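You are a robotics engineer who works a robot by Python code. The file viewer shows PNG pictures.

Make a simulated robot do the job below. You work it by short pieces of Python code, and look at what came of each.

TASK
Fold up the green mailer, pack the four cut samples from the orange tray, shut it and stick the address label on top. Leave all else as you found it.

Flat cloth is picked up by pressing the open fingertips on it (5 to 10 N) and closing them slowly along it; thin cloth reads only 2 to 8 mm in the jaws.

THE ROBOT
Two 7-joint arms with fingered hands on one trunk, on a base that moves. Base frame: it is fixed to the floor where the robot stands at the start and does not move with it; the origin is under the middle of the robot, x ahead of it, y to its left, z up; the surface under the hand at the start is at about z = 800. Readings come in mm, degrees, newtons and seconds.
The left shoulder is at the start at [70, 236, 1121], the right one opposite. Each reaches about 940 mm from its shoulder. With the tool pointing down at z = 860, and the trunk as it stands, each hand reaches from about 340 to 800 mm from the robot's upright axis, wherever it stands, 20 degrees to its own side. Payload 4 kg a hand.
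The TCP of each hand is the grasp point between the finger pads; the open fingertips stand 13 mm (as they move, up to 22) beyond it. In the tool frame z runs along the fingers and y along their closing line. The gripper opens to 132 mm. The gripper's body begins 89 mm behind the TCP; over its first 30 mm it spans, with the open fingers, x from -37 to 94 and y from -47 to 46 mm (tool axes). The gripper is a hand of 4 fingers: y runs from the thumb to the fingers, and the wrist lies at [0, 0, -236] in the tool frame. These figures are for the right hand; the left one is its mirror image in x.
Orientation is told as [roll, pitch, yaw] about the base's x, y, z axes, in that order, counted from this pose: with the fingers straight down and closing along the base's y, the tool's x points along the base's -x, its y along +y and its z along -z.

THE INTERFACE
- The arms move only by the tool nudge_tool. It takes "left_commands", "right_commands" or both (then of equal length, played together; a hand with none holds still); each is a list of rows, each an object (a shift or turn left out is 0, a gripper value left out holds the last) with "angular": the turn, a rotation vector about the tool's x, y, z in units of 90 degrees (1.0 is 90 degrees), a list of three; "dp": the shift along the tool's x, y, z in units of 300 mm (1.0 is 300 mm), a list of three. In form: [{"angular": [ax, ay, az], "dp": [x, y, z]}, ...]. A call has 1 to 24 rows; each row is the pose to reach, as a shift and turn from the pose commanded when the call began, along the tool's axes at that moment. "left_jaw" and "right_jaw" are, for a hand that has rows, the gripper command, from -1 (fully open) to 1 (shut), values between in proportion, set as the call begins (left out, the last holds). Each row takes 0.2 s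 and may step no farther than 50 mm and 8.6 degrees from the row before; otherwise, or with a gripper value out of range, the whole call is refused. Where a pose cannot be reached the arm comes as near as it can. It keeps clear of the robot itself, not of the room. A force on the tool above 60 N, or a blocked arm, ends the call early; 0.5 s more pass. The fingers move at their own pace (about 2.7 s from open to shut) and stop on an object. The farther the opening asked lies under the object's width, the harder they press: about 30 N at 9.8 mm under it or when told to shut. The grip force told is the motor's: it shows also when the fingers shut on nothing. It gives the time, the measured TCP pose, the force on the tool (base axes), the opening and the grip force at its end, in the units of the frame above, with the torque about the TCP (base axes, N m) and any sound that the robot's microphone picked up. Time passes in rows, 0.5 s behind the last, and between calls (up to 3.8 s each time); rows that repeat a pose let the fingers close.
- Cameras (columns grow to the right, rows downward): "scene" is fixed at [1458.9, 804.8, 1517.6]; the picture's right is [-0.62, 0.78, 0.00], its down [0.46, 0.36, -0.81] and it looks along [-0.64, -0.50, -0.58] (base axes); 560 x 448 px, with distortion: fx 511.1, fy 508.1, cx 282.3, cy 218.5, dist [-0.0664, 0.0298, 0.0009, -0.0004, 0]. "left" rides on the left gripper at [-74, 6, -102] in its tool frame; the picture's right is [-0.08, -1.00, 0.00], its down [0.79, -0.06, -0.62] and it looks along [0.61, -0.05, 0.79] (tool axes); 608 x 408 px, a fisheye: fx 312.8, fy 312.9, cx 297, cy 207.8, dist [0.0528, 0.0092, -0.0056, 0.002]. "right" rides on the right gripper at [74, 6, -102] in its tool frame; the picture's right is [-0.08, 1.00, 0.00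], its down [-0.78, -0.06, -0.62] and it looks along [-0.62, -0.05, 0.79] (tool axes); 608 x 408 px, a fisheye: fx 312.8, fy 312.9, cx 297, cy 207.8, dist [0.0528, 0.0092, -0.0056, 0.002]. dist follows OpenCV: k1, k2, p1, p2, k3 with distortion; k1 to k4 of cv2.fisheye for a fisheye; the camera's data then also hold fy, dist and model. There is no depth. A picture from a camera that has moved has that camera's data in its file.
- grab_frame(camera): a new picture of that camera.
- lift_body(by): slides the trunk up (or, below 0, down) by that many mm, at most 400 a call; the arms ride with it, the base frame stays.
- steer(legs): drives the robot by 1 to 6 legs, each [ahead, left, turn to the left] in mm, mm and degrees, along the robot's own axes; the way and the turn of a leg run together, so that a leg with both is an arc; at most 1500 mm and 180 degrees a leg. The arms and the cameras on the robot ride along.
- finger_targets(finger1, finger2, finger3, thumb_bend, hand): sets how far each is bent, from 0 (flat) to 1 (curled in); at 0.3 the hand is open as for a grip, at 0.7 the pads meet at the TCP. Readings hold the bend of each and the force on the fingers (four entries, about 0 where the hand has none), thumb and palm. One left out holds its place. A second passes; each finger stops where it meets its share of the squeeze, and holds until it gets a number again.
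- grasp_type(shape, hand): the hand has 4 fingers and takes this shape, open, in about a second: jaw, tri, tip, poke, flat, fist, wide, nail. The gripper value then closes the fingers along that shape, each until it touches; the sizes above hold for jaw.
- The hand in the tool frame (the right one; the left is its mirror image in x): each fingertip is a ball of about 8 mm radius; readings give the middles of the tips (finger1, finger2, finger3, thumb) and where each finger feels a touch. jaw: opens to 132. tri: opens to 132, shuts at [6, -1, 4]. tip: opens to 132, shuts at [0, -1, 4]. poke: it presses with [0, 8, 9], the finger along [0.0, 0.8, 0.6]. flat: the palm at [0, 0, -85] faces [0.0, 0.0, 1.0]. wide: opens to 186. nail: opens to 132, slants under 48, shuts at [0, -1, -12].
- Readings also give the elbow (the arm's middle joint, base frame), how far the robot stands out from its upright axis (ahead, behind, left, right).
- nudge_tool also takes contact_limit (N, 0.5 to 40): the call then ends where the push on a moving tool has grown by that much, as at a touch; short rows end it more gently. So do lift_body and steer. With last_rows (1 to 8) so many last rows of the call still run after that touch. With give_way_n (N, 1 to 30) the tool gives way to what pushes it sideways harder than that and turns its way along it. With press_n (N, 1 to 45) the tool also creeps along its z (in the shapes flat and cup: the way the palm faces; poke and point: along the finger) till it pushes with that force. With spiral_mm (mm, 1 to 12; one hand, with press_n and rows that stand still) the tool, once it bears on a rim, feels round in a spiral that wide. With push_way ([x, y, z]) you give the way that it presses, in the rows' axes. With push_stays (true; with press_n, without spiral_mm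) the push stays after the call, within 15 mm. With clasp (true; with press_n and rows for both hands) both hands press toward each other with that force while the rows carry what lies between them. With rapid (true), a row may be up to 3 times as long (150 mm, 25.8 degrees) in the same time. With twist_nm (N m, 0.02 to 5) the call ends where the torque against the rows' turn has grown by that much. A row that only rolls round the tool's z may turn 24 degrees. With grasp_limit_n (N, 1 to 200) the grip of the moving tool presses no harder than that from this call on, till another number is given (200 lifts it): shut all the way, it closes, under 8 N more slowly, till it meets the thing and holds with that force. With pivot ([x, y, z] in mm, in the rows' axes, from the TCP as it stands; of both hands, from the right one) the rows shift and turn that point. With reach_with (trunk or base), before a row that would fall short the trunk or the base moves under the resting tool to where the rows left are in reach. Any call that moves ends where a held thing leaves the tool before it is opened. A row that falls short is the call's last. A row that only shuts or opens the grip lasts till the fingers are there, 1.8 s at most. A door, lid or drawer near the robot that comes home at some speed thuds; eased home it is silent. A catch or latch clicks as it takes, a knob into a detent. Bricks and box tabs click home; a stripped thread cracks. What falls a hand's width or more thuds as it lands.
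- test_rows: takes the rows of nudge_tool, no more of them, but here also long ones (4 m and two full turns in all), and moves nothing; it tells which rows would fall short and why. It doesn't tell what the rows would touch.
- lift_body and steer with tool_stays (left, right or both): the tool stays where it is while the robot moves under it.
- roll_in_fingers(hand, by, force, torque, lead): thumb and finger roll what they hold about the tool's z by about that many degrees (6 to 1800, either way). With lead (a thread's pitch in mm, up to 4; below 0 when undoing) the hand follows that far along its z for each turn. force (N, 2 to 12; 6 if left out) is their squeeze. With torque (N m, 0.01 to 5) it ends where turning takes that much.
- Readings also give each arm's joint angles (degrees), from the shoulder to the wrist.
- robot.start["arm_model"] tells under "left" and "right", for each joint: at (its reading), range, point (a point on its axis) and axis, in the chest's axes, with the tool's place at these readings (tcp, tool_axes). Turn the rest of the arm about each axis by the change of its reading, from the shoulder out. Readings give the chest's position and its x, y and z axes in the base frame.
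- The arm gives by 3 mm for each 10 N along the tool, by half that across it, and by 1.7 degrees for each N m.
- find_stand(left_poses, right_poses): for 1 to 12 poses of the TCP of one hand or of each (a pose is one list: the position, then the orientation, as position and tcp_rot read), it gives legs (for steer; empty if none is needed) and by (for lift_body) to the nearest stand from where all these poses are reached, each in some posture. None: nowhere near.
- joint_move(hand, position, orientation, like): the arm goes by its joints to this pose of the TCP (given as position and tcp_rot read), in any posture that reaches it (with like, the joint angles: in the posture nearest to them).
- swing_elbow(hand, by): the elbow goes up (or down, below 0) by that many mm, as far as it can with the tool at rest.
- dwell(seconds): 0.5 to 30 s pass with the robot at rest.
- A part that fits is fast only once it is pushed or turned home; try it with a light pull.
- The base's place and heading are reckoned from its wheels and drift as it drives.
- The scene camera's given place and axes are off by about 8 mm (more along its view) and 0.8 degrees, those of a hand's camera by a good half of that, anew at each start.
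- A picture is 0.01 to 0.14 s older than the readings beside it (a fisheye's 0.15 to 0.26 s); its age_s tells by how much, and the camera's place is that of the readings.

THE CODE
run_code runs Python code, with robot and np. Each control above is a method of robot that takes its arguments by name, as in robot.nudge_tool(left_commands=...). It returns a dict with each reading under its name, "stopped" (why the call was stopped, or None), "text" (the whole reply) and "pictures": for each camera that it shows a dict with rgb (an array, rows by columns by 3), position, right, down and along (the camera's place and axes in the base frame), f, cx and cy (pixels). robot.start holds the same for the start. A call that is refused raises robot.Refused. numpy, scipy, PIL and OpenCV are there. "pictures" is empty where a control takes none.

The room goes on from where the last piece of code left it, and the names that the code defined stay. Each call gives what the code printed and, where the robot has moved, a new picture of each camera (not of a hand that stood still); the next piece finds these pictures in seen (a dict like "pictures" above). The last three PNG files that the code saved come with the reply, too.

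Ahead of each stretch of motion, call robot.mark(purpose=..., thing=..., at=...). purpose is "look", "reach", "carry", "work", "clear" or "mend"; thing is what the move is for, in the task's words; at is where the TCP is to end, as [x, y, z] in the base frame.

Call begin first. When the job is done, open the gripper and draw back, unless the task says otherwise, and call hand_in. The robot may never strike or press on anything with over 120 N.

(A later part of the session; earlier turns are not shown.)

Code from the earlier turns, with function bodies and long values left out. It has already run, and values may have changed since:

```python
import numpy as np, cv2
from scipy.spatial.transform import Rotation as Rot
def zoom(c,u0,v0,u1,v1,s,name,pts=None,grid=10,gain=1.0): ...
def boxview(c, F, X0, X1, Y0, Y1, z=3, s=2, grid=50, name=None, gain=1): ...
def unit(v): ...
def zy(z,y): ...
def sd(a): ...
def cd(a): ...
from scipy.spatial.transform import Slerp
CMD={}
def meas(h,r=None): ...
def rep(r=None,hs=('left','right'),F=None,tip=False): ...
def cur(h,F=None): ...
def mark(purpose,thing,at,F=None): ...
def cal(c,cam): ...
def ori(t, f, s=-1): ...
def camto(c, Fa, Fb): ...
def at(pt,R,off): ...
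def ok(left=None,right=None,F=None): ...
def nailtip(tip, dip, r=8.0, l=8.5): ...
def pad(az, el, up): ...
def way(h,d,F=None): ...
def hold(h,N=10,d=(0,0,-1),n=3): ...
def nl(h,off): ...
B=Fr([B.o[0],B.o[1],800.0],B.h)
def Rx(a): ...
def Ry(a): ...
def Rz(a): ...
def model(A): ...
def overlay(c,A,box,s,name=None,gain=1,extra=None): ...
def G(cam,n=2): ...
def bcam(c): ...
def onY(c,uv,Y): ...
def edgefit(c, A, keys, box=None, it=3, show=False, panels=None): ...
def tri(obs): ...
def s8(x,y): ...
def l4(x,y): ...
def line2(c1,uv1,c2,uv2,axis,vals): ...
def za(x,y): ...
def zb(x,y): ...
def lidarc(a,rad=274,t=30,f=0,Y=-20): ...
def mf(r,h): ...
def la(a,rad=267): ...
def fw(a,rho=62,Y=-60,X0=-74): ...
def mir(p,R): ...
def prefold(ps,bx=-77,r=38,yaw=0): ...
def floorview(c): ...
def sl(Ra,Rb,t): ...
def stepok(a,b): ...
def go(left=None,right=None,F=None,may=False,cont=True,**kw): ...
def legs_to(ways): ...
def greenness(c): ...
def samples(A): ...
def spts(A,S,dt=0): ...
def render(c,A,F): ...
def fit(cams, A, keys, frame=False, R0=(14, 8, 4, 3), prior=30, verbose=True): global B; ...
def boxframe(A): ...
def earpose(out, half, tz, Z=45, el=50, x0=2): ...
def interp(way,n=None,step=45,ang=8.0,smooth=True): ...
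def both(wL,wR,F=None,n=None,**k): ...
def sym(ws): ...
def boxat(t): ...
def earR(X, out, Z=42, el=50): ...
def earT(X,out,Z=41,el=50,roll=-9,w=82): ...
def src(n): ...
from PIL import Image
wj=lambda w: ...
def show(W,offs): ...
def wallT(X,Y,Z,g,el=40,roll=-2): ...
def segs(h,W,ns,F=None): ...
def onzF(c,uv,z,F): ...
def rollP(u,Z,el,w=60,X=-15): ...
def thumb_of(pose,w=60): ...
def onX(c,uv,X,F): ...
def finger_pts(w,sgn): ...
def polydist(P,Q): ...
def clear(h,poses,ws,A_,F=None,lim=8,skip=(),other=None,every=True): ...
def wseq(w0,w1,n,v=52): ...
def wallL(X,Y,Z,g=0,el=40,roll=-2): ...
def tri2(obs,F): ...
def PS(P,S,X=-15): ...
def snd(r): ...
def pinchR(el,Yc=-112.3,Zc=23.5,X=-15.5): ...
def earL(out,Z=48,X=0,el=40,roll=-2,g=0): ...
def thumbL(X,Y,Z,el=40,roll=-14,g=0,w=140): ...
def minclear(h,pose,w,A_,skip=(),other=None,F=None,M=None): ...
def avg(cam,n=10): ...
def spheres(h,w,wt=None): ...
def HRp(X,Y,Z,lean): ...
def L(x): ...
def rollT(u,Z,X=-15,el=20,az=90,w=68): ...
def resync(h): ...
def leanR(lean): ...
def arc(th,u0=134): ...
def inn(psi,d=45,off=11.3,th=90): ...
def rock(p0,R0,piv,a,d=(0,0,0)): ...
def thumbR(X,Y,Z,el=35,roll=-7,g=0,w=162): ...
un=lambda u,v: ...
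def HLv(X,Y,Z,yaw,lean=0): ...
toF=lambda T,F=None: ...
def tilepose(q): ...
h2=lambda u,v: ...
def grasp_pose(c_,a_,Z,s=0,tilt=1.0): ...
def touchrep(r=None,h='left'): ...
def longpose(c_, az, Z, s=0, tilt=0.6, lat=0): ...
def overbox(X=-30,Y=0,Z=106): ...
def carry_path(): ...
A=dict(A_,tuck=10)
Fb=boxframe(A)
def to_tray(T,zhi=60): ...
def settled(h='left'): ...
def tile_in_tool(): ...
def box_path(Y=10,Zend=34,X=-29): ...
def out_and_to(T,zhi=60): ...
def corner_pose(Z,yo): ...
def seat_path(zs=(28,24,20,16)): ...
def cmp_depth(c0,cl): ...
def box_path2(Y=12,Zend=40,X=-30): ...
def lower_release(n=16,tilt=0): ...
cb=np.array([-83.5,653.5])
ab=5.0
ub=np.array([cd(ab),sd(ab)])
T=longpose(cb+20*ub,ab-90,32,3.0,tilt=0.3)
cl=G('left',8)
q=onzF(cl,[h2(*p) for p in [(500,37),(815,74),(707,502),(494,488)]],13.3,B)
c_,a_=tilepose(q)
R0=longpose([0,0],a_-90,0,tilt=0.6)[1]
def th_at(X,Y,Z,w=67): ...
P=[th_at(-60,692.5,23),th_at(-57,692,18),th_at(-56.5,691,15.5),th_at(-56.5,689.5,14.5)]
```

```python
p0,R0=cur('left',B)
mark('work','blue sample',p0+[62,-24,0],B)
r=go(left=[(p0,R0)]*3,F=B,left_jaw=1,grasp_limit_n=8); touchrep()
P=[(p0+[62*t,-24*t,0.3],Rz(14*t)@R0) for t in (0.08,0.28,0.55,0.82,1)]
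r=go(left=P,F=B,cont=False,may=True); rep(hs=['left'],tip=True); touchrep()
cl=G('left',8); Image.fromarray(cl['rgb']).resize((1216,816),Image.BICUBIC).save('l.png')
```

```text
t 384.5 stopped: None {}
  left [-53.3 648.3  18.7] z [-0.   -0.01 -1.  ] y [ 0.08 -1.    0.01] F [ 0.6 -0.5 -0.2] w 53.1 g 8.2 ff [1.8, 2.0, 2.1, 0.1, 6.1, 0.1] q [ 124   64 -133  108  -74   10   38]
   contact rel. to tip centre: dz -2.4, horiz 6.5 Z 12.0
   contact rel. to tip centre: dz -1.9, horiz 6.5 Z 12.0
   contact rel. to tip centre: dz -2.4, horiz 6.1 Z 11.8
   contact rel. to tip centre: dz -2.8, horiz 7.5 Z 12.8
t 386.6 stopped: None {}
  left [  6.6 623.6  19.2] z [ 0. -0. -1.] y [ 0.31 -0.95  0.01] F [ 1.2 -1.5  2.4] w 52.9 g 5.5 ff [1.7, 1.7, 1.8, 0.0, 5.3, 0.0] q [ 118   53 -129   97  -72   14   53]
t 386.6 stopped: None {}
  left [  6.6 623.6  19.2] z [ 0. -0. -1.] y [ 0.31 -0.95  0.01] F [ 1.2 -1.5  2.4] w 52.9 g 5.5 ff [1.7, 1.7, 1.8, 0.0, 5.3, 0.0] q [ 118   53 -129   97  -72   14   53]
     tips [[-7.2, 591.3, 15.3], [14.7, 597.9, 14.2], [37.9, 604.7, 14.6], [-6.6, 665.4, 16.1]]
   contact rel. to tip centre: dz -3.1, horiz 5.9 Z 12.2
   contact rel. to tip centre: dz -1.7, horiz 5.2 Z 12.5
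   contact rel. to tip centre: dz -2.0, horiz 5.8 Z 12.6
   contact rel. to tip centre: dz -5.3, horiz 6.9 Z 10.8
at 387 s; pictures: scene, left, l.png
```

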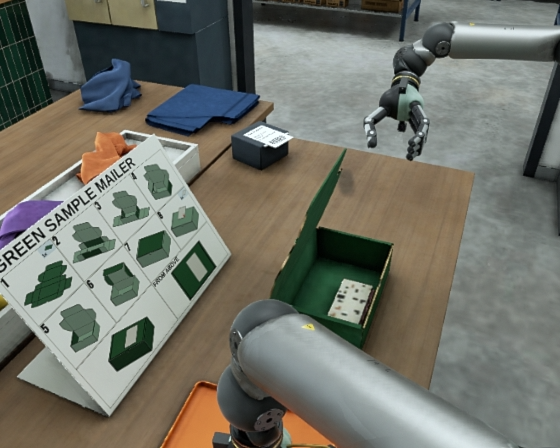

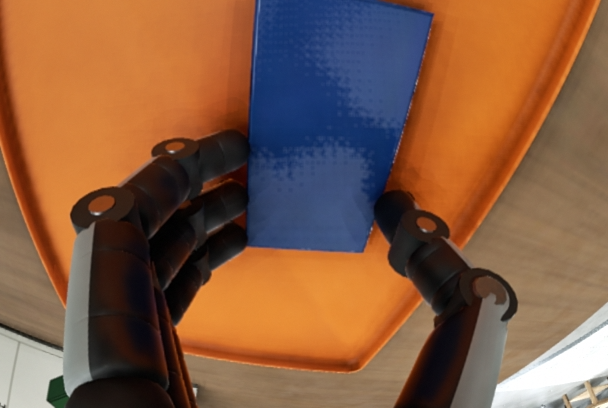

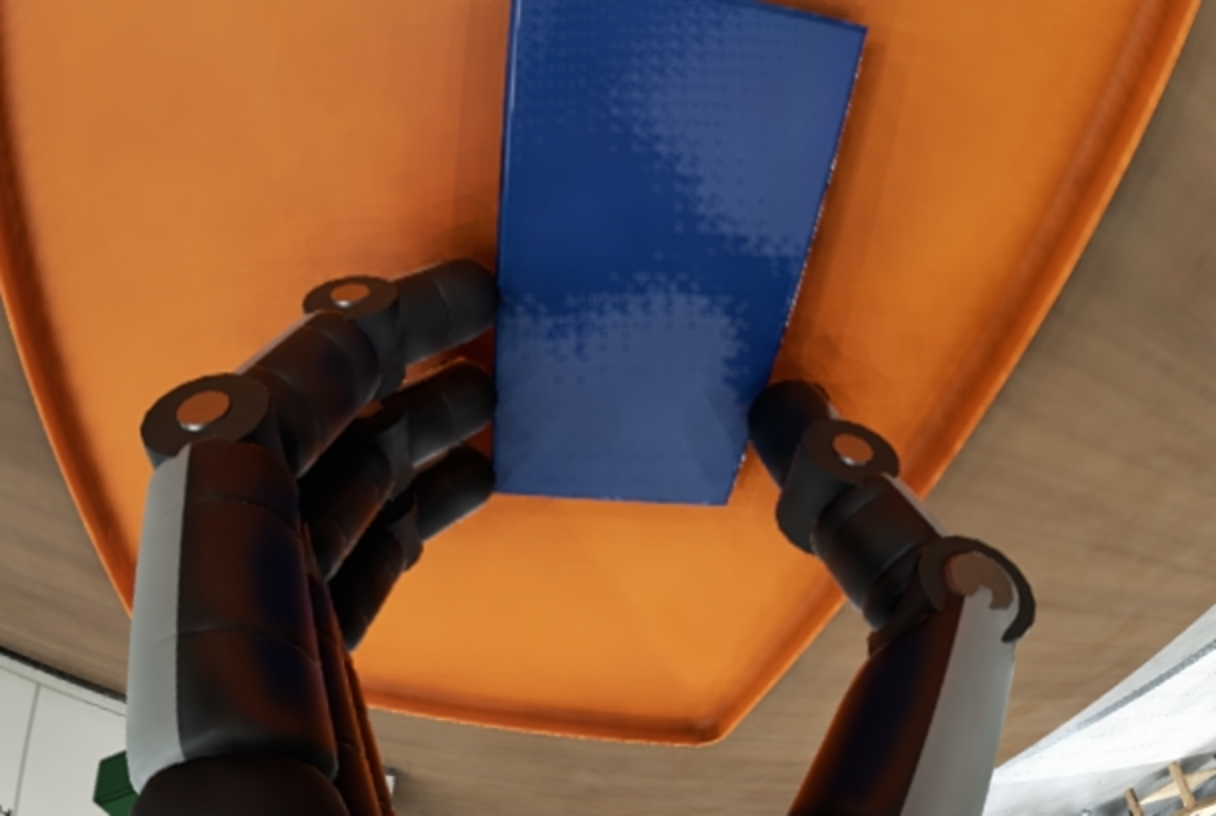

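```python
q=onzF(cl,[h2(*p) for p in [(868,27),(728,505),(494,493)]],13.3,B); ex=unit(q[1]-q[0]); ey=np.array([ex[1],-ex[0],0])
c_=((q[0]+q[1])/2+28.4*ey)[:2]; a_=np.degrees(np.arctan2(ex[1],ex[0])); print(q.round(1),c_,a_,np.linalg.norm(q[1]-q[0]))
c_=c_+1.5*ex[:2]
p0,R0=cur('left',B); T=longpose(c_,a_+180,29,0,tilt=0.3)
S_=Slerp([0,1],Rot.from_matrix([R0,T[1]]))
P=[(p0+[0,0,2],R0),(p0+[0,0,16],R0)]+interp([(p0+[0,0,16],R0),(np.r_[0.7*p0[:2]+0.3*T[0][:2],40],S_(0.12).as_matrix()),(np.r_[T[0][:2],40],S_(0.85).as_matrix()),T],ang=8.3)
mark('reach','blue sample',T[0]+[0,0,-12],B)
r=go(left=P,F=B,left_jaw=wj(120)); rep(hs=['left'],tip=True); print(cur('left',B)[0],B.l(settled()))
cl=G('left',6); Image.fromarray(cl['rgb']).resize((1216,816),Image.BICUBIC).save('l.png')
```

```text
[[-81.6 634.6  13.3]
 [ 21.4 665.6  13.3]
 [ 39.7 611.8  13.3]] [-21.9 622.9] 16.7492077288839 107.55478061769672
t 390.3 stopped: None {}
  left [-22.2 624.4  27.9] z [-0.  0. -1.] y [-0.96 -0.29  0.  ] F [0.8 1.2 0.1] w 121.6 g 0.1 ff [0.0, 0.1, 0.1, 0.1, 0.0, 0.0] q [ 124   56 -134  104  -71   14  -36]
t 390.3 stopped: None {}
  left [-22.2 624.4  27.9] z [-0.  0. -1.] y [-0.96 -0.29  0.  ] F [0.8 1.2 0.1] w 121.6 g 0.1 ff [0.0, 0.1, 0.1, 0.1, 0.0, 0.0] q [ 124   56 -134  104  -71   14  -36]
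     tips [[-95.2, 626.0, 22.3], [-87.3, 604.5, 23.2], [-81.0, 582.3, 23.3], [43.6, 644.3, 24.4]]
[-21.4 623.   29. ] [-23.4 622.8  27.3]
at 390 s; pictures: scene, left, l.png
```

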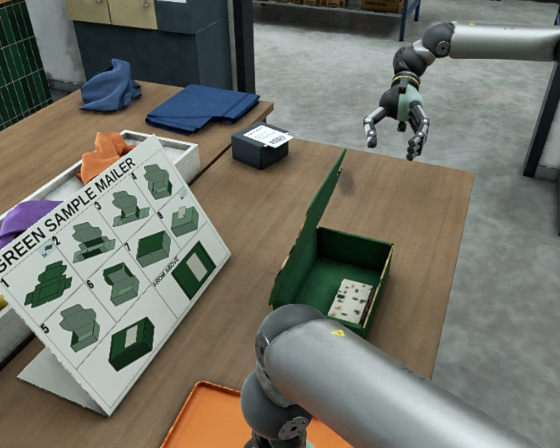

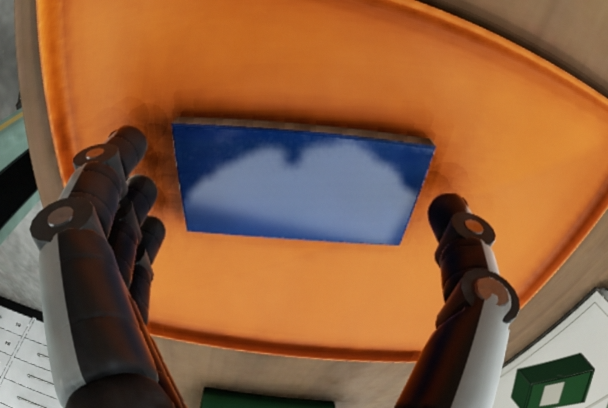

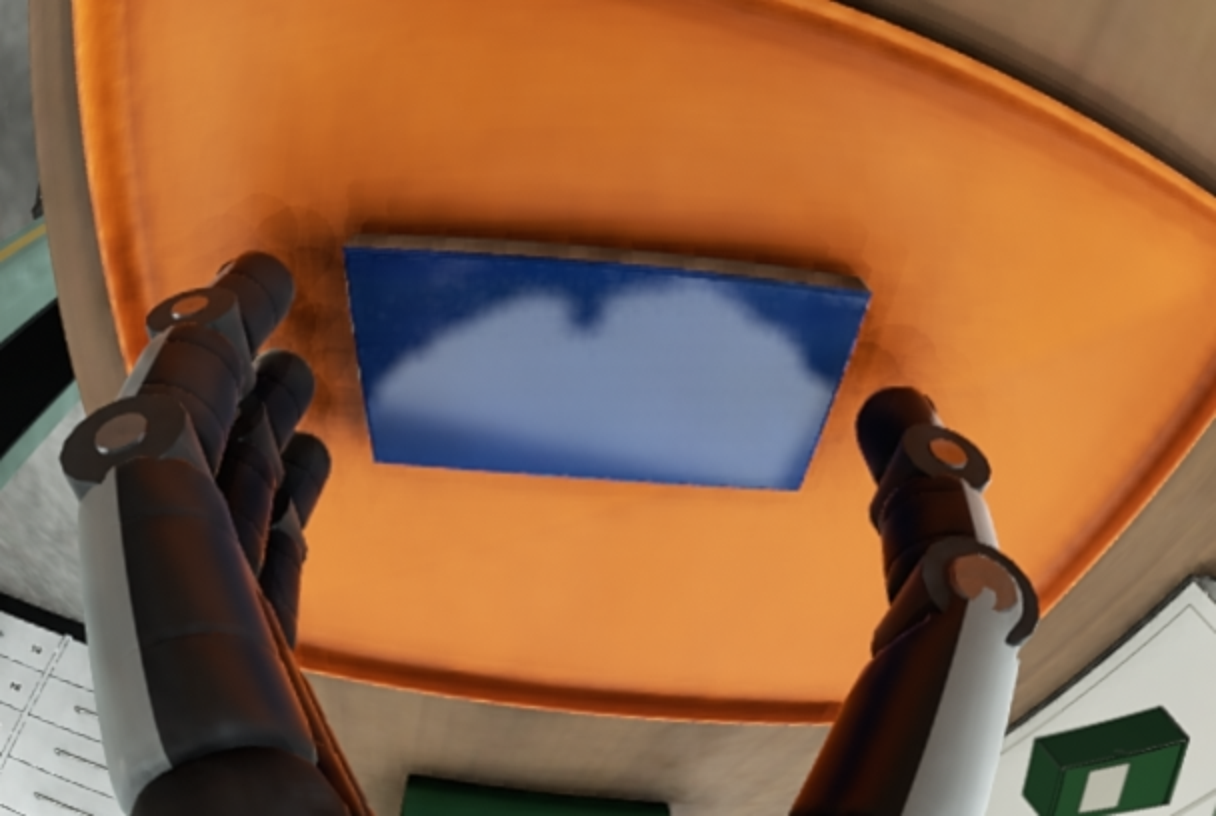

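```python
CMD['left']=(settled(),meas('left')[1])
q=onzF(cl,[h2(*p) for p in [(344,248),(870,294),(799,490),(374,462)]],13.3,B); c_,a_=tilepose(q); print(c_,a_)
c_=c_+2.0*np.array([sd(a_),-cd(a_)])
T=longpose(c_,a_+180,18,0,tilt=0.3); print(T[0])
r=go(left=[(T[0]+[0,0,4],T[1]),(T[0]+[0,0,0],T[1])],F=B,left_jaw=wj(116))
r=go(left=[(T[0]+[0,0,-1],T[1])]*2,F=B,press_n=6); rep(hs=['left'],tip=True)
r=go(left=[cur('left',B)]*4,F=B,left_jaw=1,grasp_limit_n=10,press_n=5); rep(hs=['left'],tip=True); touchrep()
c0=G('left',4)
def corner_pose(Z,yo,t=0):
    R=zy([0,0,-1],[cd(-126.5),sd(-126.5),0])@Rx(-t); return at([175,512.2,Z],R,[0,yo,0])
assert r['left_gripper_force']>8 and 100<r['left_gripper_width']<107
```

```text
[-22.8 625. ] 16.487832250943853
[-23.2 622.8  18. ]
t 391.2 stopped: None {}
  left [-22.1 624.9  19.5] z [-0.01  0.   -1.  ] y [-0.96 -0.28  0.01] F [-0.6 -0.3  0.5] w 118.2 g 0.0 ff [0.0, 0.1, 0.1, 0.0, 0.1, 0.0] q [ 120   57 -131  104  -72   12  -37]
t 391.8 stopped: None {}
  left [-22.5 623.9  16.3] z [-0. -0. -1.] y [-0.96 -0.28  0.  ] F [0.2 2.6 7.8] w 116.2 g 0.0 ff [5.0, 0.1, 0.9, 0.1, 2.9, 0.0] q [ 120   57 -131  104  -72   12  -37]
t 391.8 stopped: None {}
  left [-22.5 623.9  16.3] z [-0. -0. -1.] y [-0.96 -0.28  0.  ] F [0.2 2.6 7.8] w 116.2 g 0.0 ff [5.0, 0.1, 0.9, 0.1, 2.9, 0.0] q [ 120   57 -131  104  -72   12  -37]
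     tips [[-92.6, 627.7, 11.3], [-85.8, 605.0, 12.1], [-80.0, 583.4, 11.6], [42.7, 643.5, 13.3]]
t 393.1 stopped: None {}
  left [-23.3 621.5  16.5] z [-0.01 -0.   -1.  ] y [-0.96 -0.28  0.01] F [-1.   0.2  4.9] w 104.5 g 6.4 ff [2.7, 0.0, 3.3, 0.0, 1.6, 0.1] q [ 120   57 -131  103  -72   12  -37]
t 393.1 stopped: None {}
  left [-23.3 621.5  16.5] z [-0.01 -0.   -1.  ] y [-0.96 -0.28  0.01] F [-1.   0.2  4.9] w 104.5 g 6.4 ff [2.7, 0.0, 3.3, 0.0, 1.6, 0.1] q [ 120   57 -131  103  -72   12  -37]
     tips [[-85.0, 627.4, 12.3], [-81.0, 604.5, 12.0], [-74.0, 582.1, 11.3], [41.3, 640.6, 13.6]]
   contact rel. to tip centre: dz -5.8, horiz 1.2 Z 6.5
   -
   contact rel. to tip centre: dz -6.9, horiz 2.7 Z 4.4
   contact rel. to tip centre: dz -5.3, horiz 5.6 Z 8.4
Traceback (most recent call last):
  File "code213", line 11, in <module>
    assert r['left_gripper_force']>8 and 100<r['left_gripper_width']<107
           ^^^^^^^^^^^^^^^^^^^^^^^^^^^^^^^^^^^^^^^^^^^^^^^^^^^^^^^^^^^^^
AssertionError
at 393 s; pictures: scene, left
```

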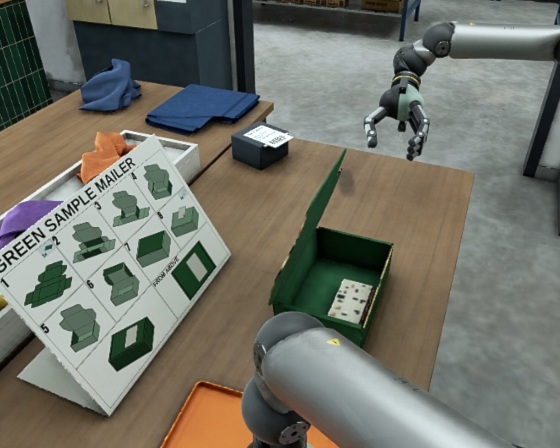

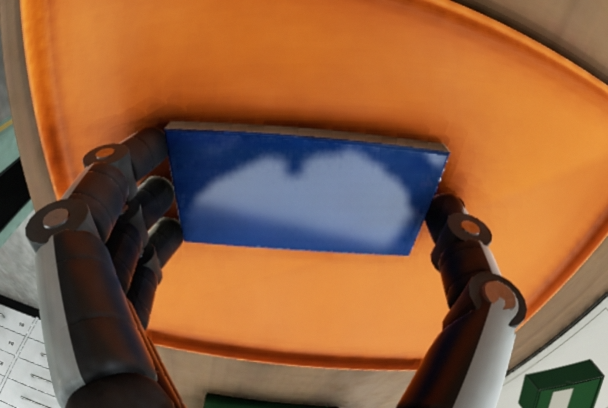

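```python
r=go(left=[cur('left',B)],F=B,press_n=5); rep(hs=['left'],tip=True); touchrep()
assert r['left_gripper_force']>8 and 100<r['left_gripper_width']<106
c0=G('left',4)
p0,R0=cur('left',B); yo=tile_in_tool(); T=corner_pose(35,yo)
P=[(p0+[0,0,5],R0),(np.r_[p0[:2],27],R0)]
P+=interp([P[-1],(np.r_[0.88*p0[:2]+0.12*T[0][:2],35],Slerp([0,1],Rot.from_matrix([R0,T[1]]))(0.14).as_matrix()),T],step=44,ang=8)
P+=[corner_pose(z,yo,t) for z,t in ((28,0),(24,0.3),(20,0.7),(16.5,1))]; print(len(P))
mark('carry','blue sample',P[-1][0],B)
r=go(left=P,F=B,cont=False,may=True); rep(hs=['left'],tip=True); touchrep()
cl=G('left',8); cmp_depth(c0,cl)
```

```text
t 393.8 stopped: None {}
  left [-22.8 621.6  16.7] z [-0.01 -0.01 -1.  ] y [-0.96 -0.28  0.01] F [-0.5 -0.4  6.5] w 102.3 g 10.2 ff [4.8, 3.9, 5.2, 0.1, 10.6, 0.0] q [ 120   57 -131  103  -72   12  -37]
t 393.8 stopped: None {}
  left [-22.8 621.6  16.7] z [-0.01 -0.01 -1.  ] y [-0.96 -0.28  0.01] F [-0.5 -0.4  6.5] w 102.3 g 10.2 ff [4.8, 3.9, 5.2, 0.1, 10.6, 0.0] q [ 120   57 -131  103  -72   12  -37]
     tips [[-84.5, 627.5, 12.4], [-78.1, 605.4, 11.9], [-72.0, 583.4, 12.2], [40.2, 640.4, 12.0]]
   contact rel. to tip centre: dz -3.7, horiz 1.1 Z 8.7
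   contact rel. to tip centre: dz -0.8, horiz 4.4 Z 11.1
   contact rel. to tip centre: dz -3.6, horiz 3.0 Z 8.6
   contact rel. to tip centre: dz -0.7, horiz 7.7 Z 11.3
12
t 396.6 stopped: None {}
  left [172.7 508.5  23.3] z [-0.01 -0.01 -1.  ] y [-0.59 -0.81  0.01] F [-2.4  0.7 11.2] w 100.7 g 10.3 ff [3.8, 3.6, 4.3, 0.0, 10.7, 0.1] q [ 103   17 -124   51  -74   29   -8]
t 396.6 stopped: None {}
  left [172.7 508.5  23.3] z [-0.01 -0.01 -1.  ] y [-0.59 -0.81  0.01] F [-2.4  0.7 11.2] w 100.7 g 10.3 ff [3.8, 3.6, 4.3, 0.0, 10.7, 0.1] q [ 103   17 -124   51  -74   29   -8]
     tips [[120.0, 475.2, 18.4], [139.0, 462.7, 18.6], [157.5, 448.2, 19.3], [212.2, 561.5, 19.5]]
   contact rel. to tip centre: dz -0.1, horiz 7.2 Z 18.3
   contact rel. to tip centre: dz 0.0, horiz 6.0 Z 18.6
   contact rel. to tip centre: dz -0.2, horiz 5.6 Z 19.2
   contact rel. to tip centre: dz 1.0, horiz 6.6 Z 20.5
at 397 s; pictures: scene, left, a.png
```

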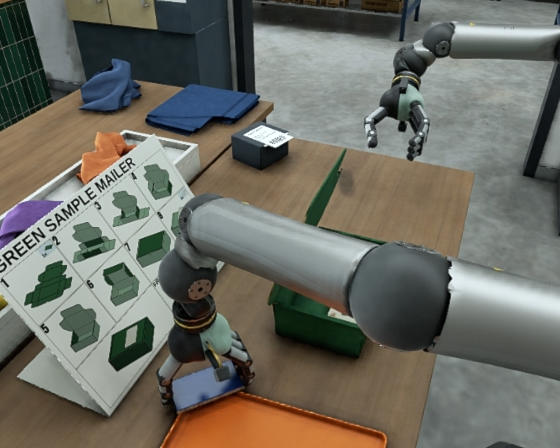

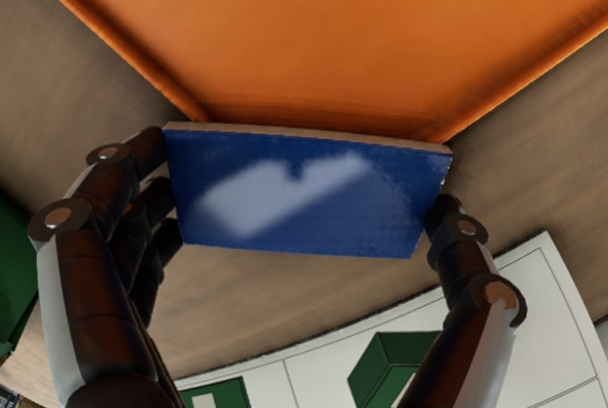

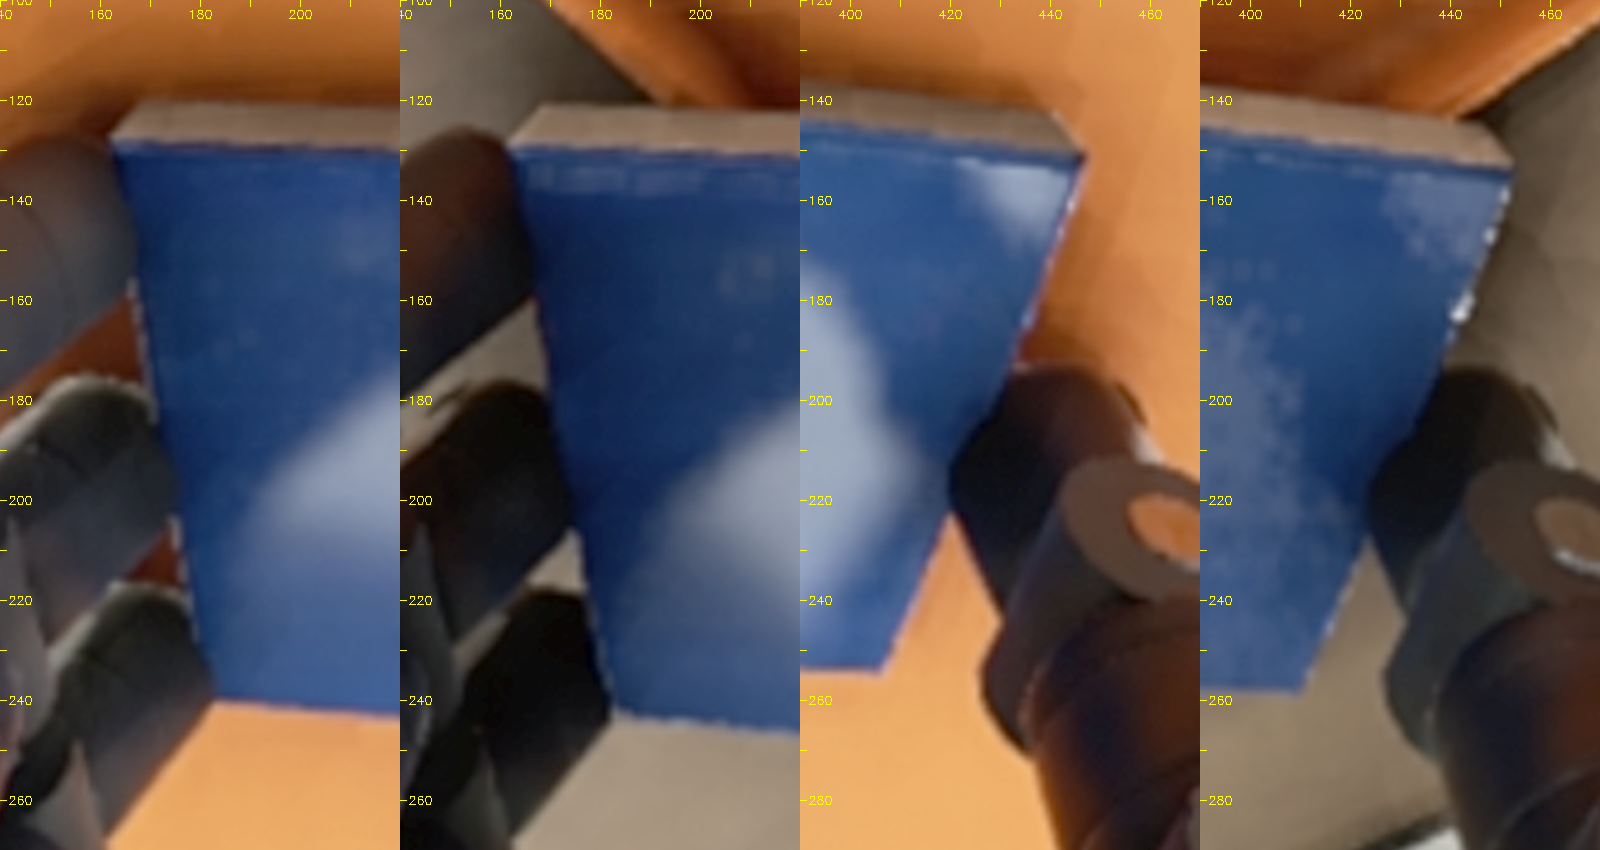

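```python
p0,R0=cur('left',B); R1=R0@Rx(-0.8)
mark('work','blue sample',p0+[0,0,-4],B)
r=go(left=[(p0+[0,0,-2.5],R1),(p0+[0,0,-5],R1)],F=B,cont=False,may=True); rep(hs=['left'],tip=True); touchrep()
cl=G('left',8); cmp_depth(c0,cl)
```

```text
t 397.3 stopped: None {}
  left [174.2 508.4  19. ] z [-0.02 -0.02 -1.  ] y [-0.59 -0.8   0.03] F [-1.4 -0.  12.1] w 101.4 g 10.0 ff [4.1, 3.9, 4.4, 0.0, 11.2, 0.2] q [ 102   17 -125   49  -73   31   -9]
t 397.3 stopped: None {}
  left [174.2 508.4  19. ] z [-0.02 -0.02 -1.  ] y [-0.59 -0.8   0.03] F [-1.4 -0.  12.1] w 101.4 g 10.0 ff [4.1, 3.9, 4.4, 0.0, 11.2, 0.2] q [ 102   17 -125   49  -73   31   -9]
     tips [[121.5, 475.0, 15.0], [139.7, 461.3, 16.0], [158.2, 447.8, 15.9], [212.9, 559.9, 13.3]]
   contact rel. to tip centre: dz 0.5, horiz 6.8 Z 15.5
   contact rel. to tip centre: dz -0.5, horiz 5.9 Z 15.6
   contact rel. to tip centre: dz -0.1, horiz 5.9 Z 15.8
   contact rel. to tip centre: dz 4.6, horiz 6.7 Z 17.9
at 397 s; pictures: scene, left, a.png
```

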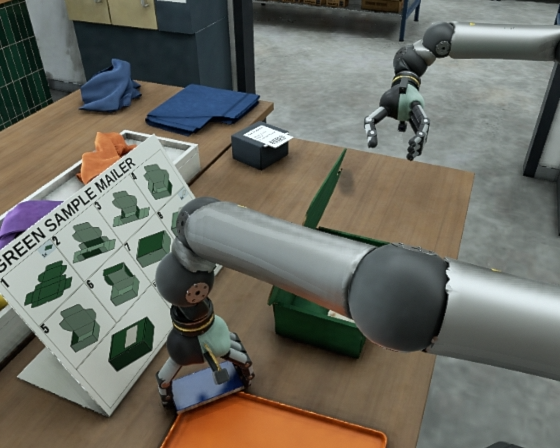

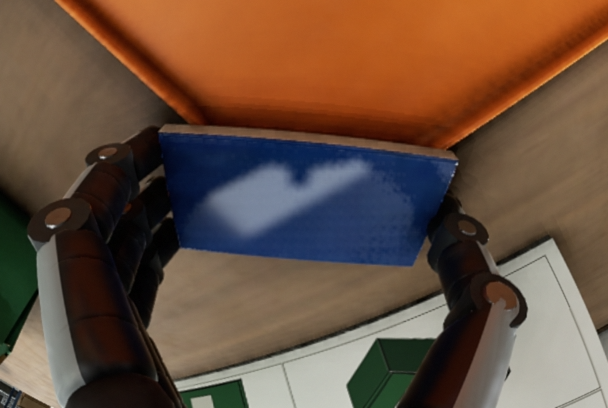

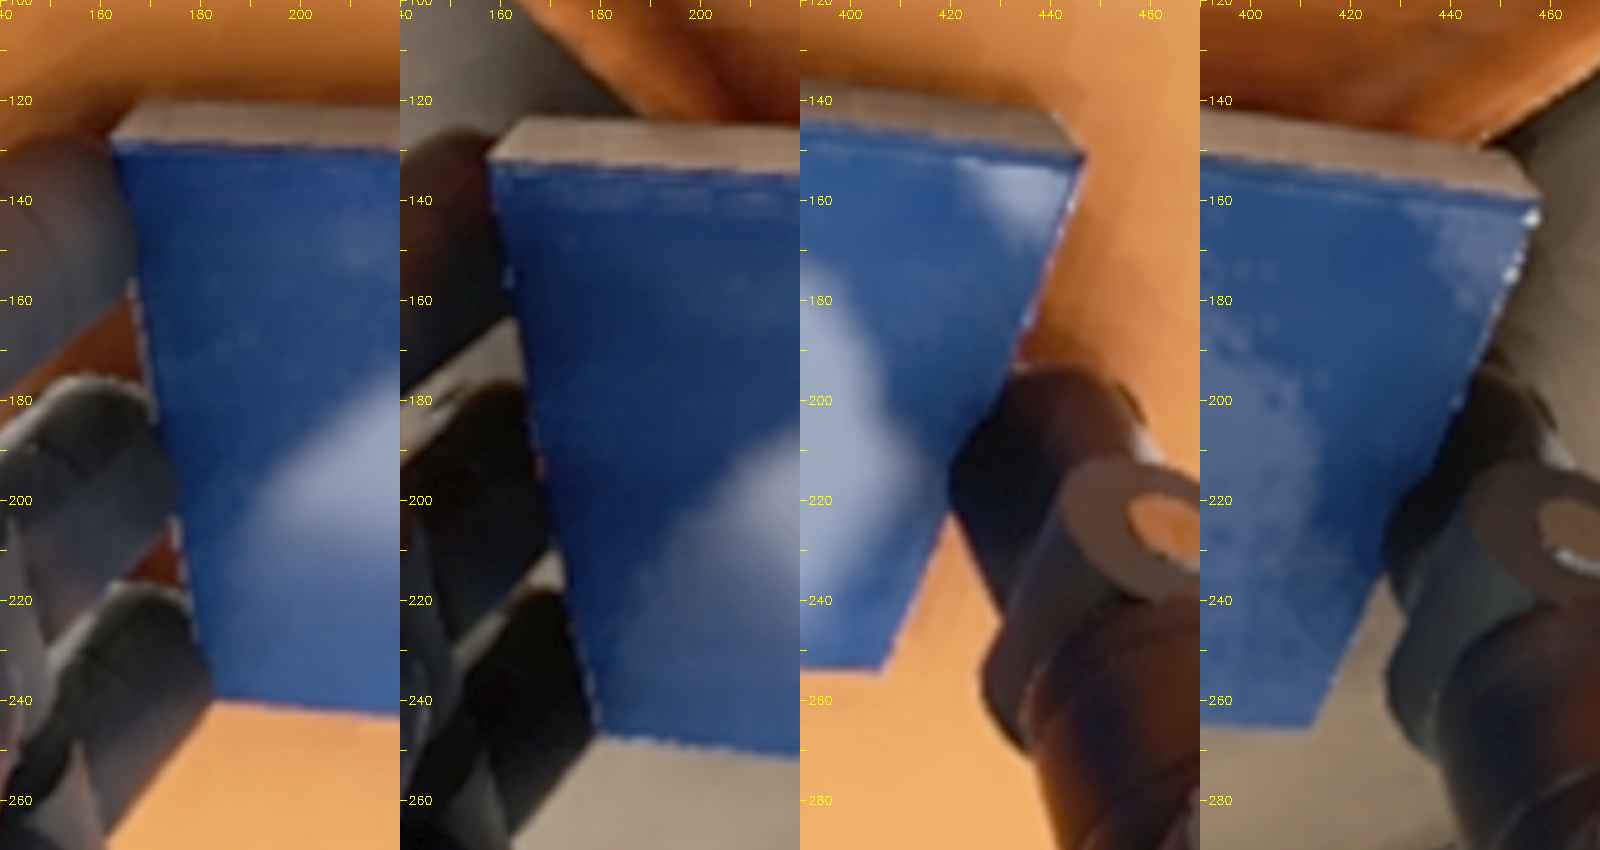

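```python
p0,R0=cur('left',B); R1=R0@Rx(1.6)
r=go(left=[(p0+[0,0,-1.5],R1)],F=B,cont=False,may=True); touchrep()
P=box_path(Y=11.5,Zend=46,X=-29); print(len(P))
mark('carry','blue sample',P[-1][0]+[0,0,-14],Fb)
r=go(left=P,F=Fb,cont=False,may=True); rep(hs=['left'],F=Fb,tip=True); touchrep(); snd(r)
```

```text
t 398.0 stopped: None {}
  left [173.9 508.8  13.3] z [-0. -0. -1.] y [-0.59 -0.81  0.  ] F [0.9 0.7 7.3] w 100.0 g 10.0 ff [4.5, 3.4, 4.5, 0.0, 10.2, 0.0] q [ 102   18 -124   52  -73   28   -7]
   contact rel. to tip centre: dz 3.1, horiz 0.8 Z 10.7
   contact rel. to tip centre: dz 5.5, horiz 1.2 Z 14.2
   contact rel. to tip centre: dz 3.2, horiz 2.9 Z 12.3
   contact rel. to tip centre: dz 8.0, horiz 7.6 Z 18.0
14
t 401.7 stopped: None {}
  left [-29.3  13.9  43.2] z [-0.   -0.01 -1.  ] y [-0.   -1.    0.01] F [-0.3  0.6 -1.8] w 99.4 g 9.9 ff [3.4, 3.1, 3.7, 0.0, 10.5, 0.0] q [ 113    6 -116   92  -65   22   86]
t 401.7 stopped: None {}
  left [-29.3  13.9  43.2] z [-0.   -0.01 -1.  ] y [-0.   -1.    0.01] F [-0.3  0.6 -1.8] w 99.4 g 9.9 ff [3.4, 3.1, 3.7, 0.0, 10.5, 0.0] q [ 113    6 -116   92  -65   22   86]
     tips [[-52.0, -41.8, 37.6], [-29.4, -41.9, 38.7], [-5.9, -43.9, 39.1], [-29.1, 77.7, 38.2]]
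   contact rel. to tip centre: dz 11.9, horiz 2.6 Z 49.5
   contact rel. to tip centre: dz 9.2, horiz 3.3 Z 47.9
   contact rel. to tip centre: dz 8.3, horiz 4.4 Z 47.3
   contact rel. to tip centre: dz 11.0, horiz 6.8 Z 49.2
SOUND: []
at 402 s; pictures: scene, left
```

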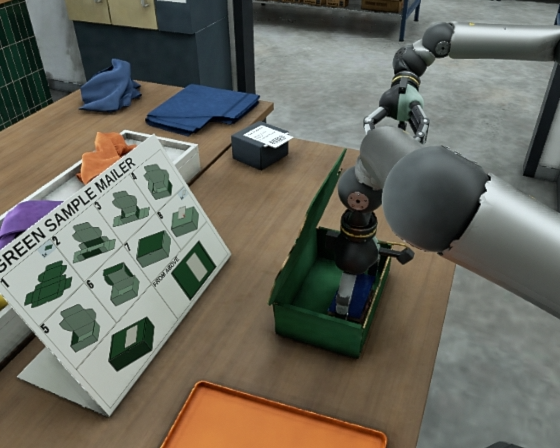

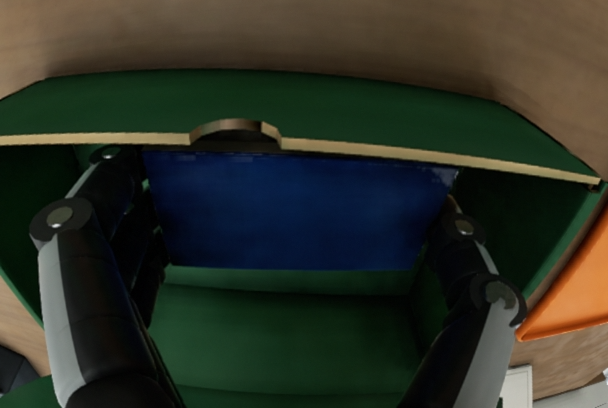

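```python
CMD['left']=(settled(),meas('left')[1]); p0,R0=cur('left',Fb); print(p0)
r=go(left=[(np.array([-29.5,p0[1]-2,z]),R0) for z in (40,37,34,31,28)],F=Fb,contact_limit=3,cont=False); rep(hs=['left'],F=Fb,tip=True)
r=go(left=[cur('left',Fb)]*2,F=Fb,left_jaw=wj(120)); snd(r)
cl=G('left',6); cr=G('right',6); cs=G('scene',6)
Image.fromarray(cl['rgb']).resize((1216,816),Image.BICUBIC).save('l.png')
```

```text
[-28.5  14.3  43.3]
t 403.0 stopped: stopped in row 4 (left hand): the force on the tool changed by as much as was asked; the commanded pose now lies on the row's line, as far along as the tool got {}
  left [-29.5  11.5  38.5] z [-0.   -0.01 -1.  ] y [-0.   -1.    0.01] F [ 0.1 -1.2 -0.5] w 100.1 g 9.9 ff [3.5, 3.2, 4.6, 0.0, 10.8, 0.0] q [ 112    6 -116   92  -65   22   86]
t 403.0 stopped: stopped in row 4 (left hand): the force on the tool changed by as much as was asked; the commanded pose now lies on the row's line, as far along as the tool got {}
  left [-29.5  11.5  38.5] z [-0.   -0.01 -1.  ] y [-0.   -1.    0.01] F [ 0.1 -1.2 -0.5] w 100.1 g 9.9 ff [3.5, 3.2, 4.6, 0.0, 10.8, 0.0] q [ 112    6 -116   92  -65   22   86]
     tips [[-52.6, -45.2, 34.0], [-29.8, -45.5, 33.8], [-6.1, -46.4, 34.4], [-29.4, 75.3, 33.4]]
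t 404.5 stopped: None {}
  left [-29.7  11.7  38.6] z [-0.   -0.01 -1.  ] y [ 0.   -1.    0.01] F [0.8 0.4 1.1] w 120.0 g 0.2 ff [0.0, 0.1, 0.0, 0.0, 0.1, 0.0] q [ 113    6 -116   92  -65   22   86]
SOUND: []
at 405 s; pictures: scene, left, l.png
```

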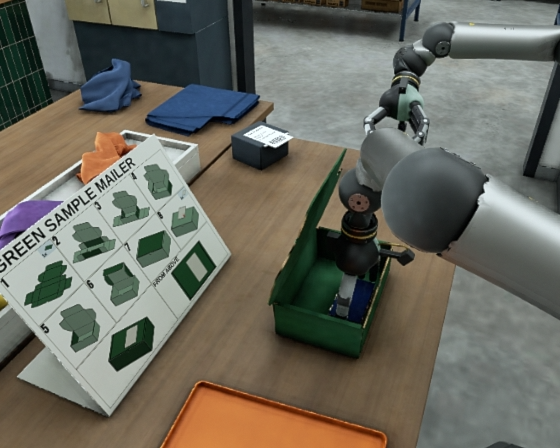

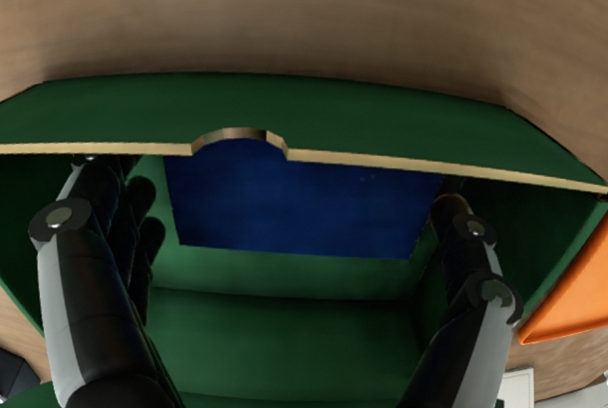

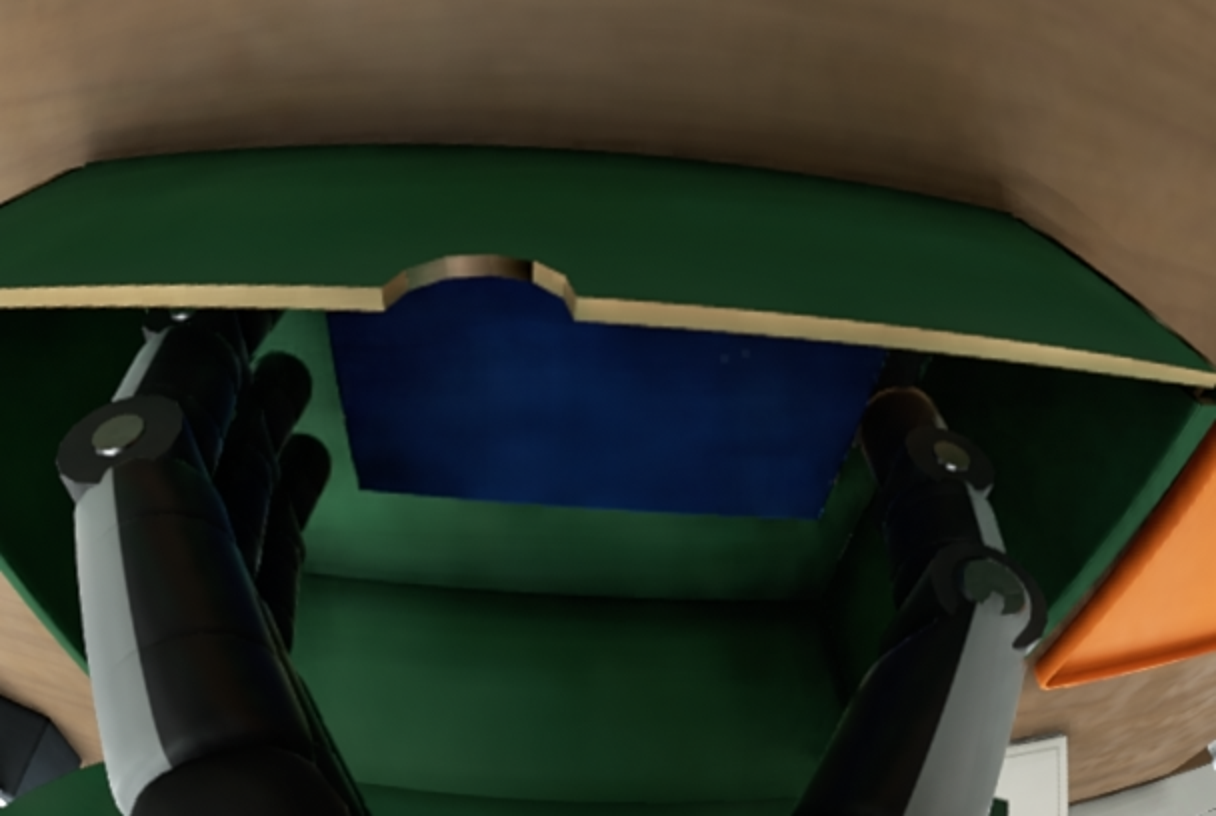

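```python
CMD['left']=(settled(),meas('left')[1]); CMD['right']=(settled('right'),meas('right')[1])
cl=G('left',10); cr=G('right',10); cs=G('scene',10)
A_=fit([cl,cr],A,['x','y','yaw','F','Bk','lid','tuck','dL','dR'],R0=(8,5,3))
overlay(cr,A_,(110,0,340,250),4.5,'r.png',gain=1.8)
zoom(cr,110,0,340,250,4.5,'a.png',gain=2.2)
overlay(cs,A_,(250,130,420,370),4.5,'s.png',gain=1.5);
print(Fb.l(cr['position']))
```

```text
{'x': 66.5, 'y': 226.6, 'yaw': 5.9, 'F': 89.1, 'Bk': 82.7, 'lid': 21.0, 'tuck': 6.7, 'dL': 0.5, 'dR': 0.4} n [51, 62] rms 1.16 
[ -26.  -370.2  199.9]
at 405 s; pictures: r.png, a.png, s.png
```

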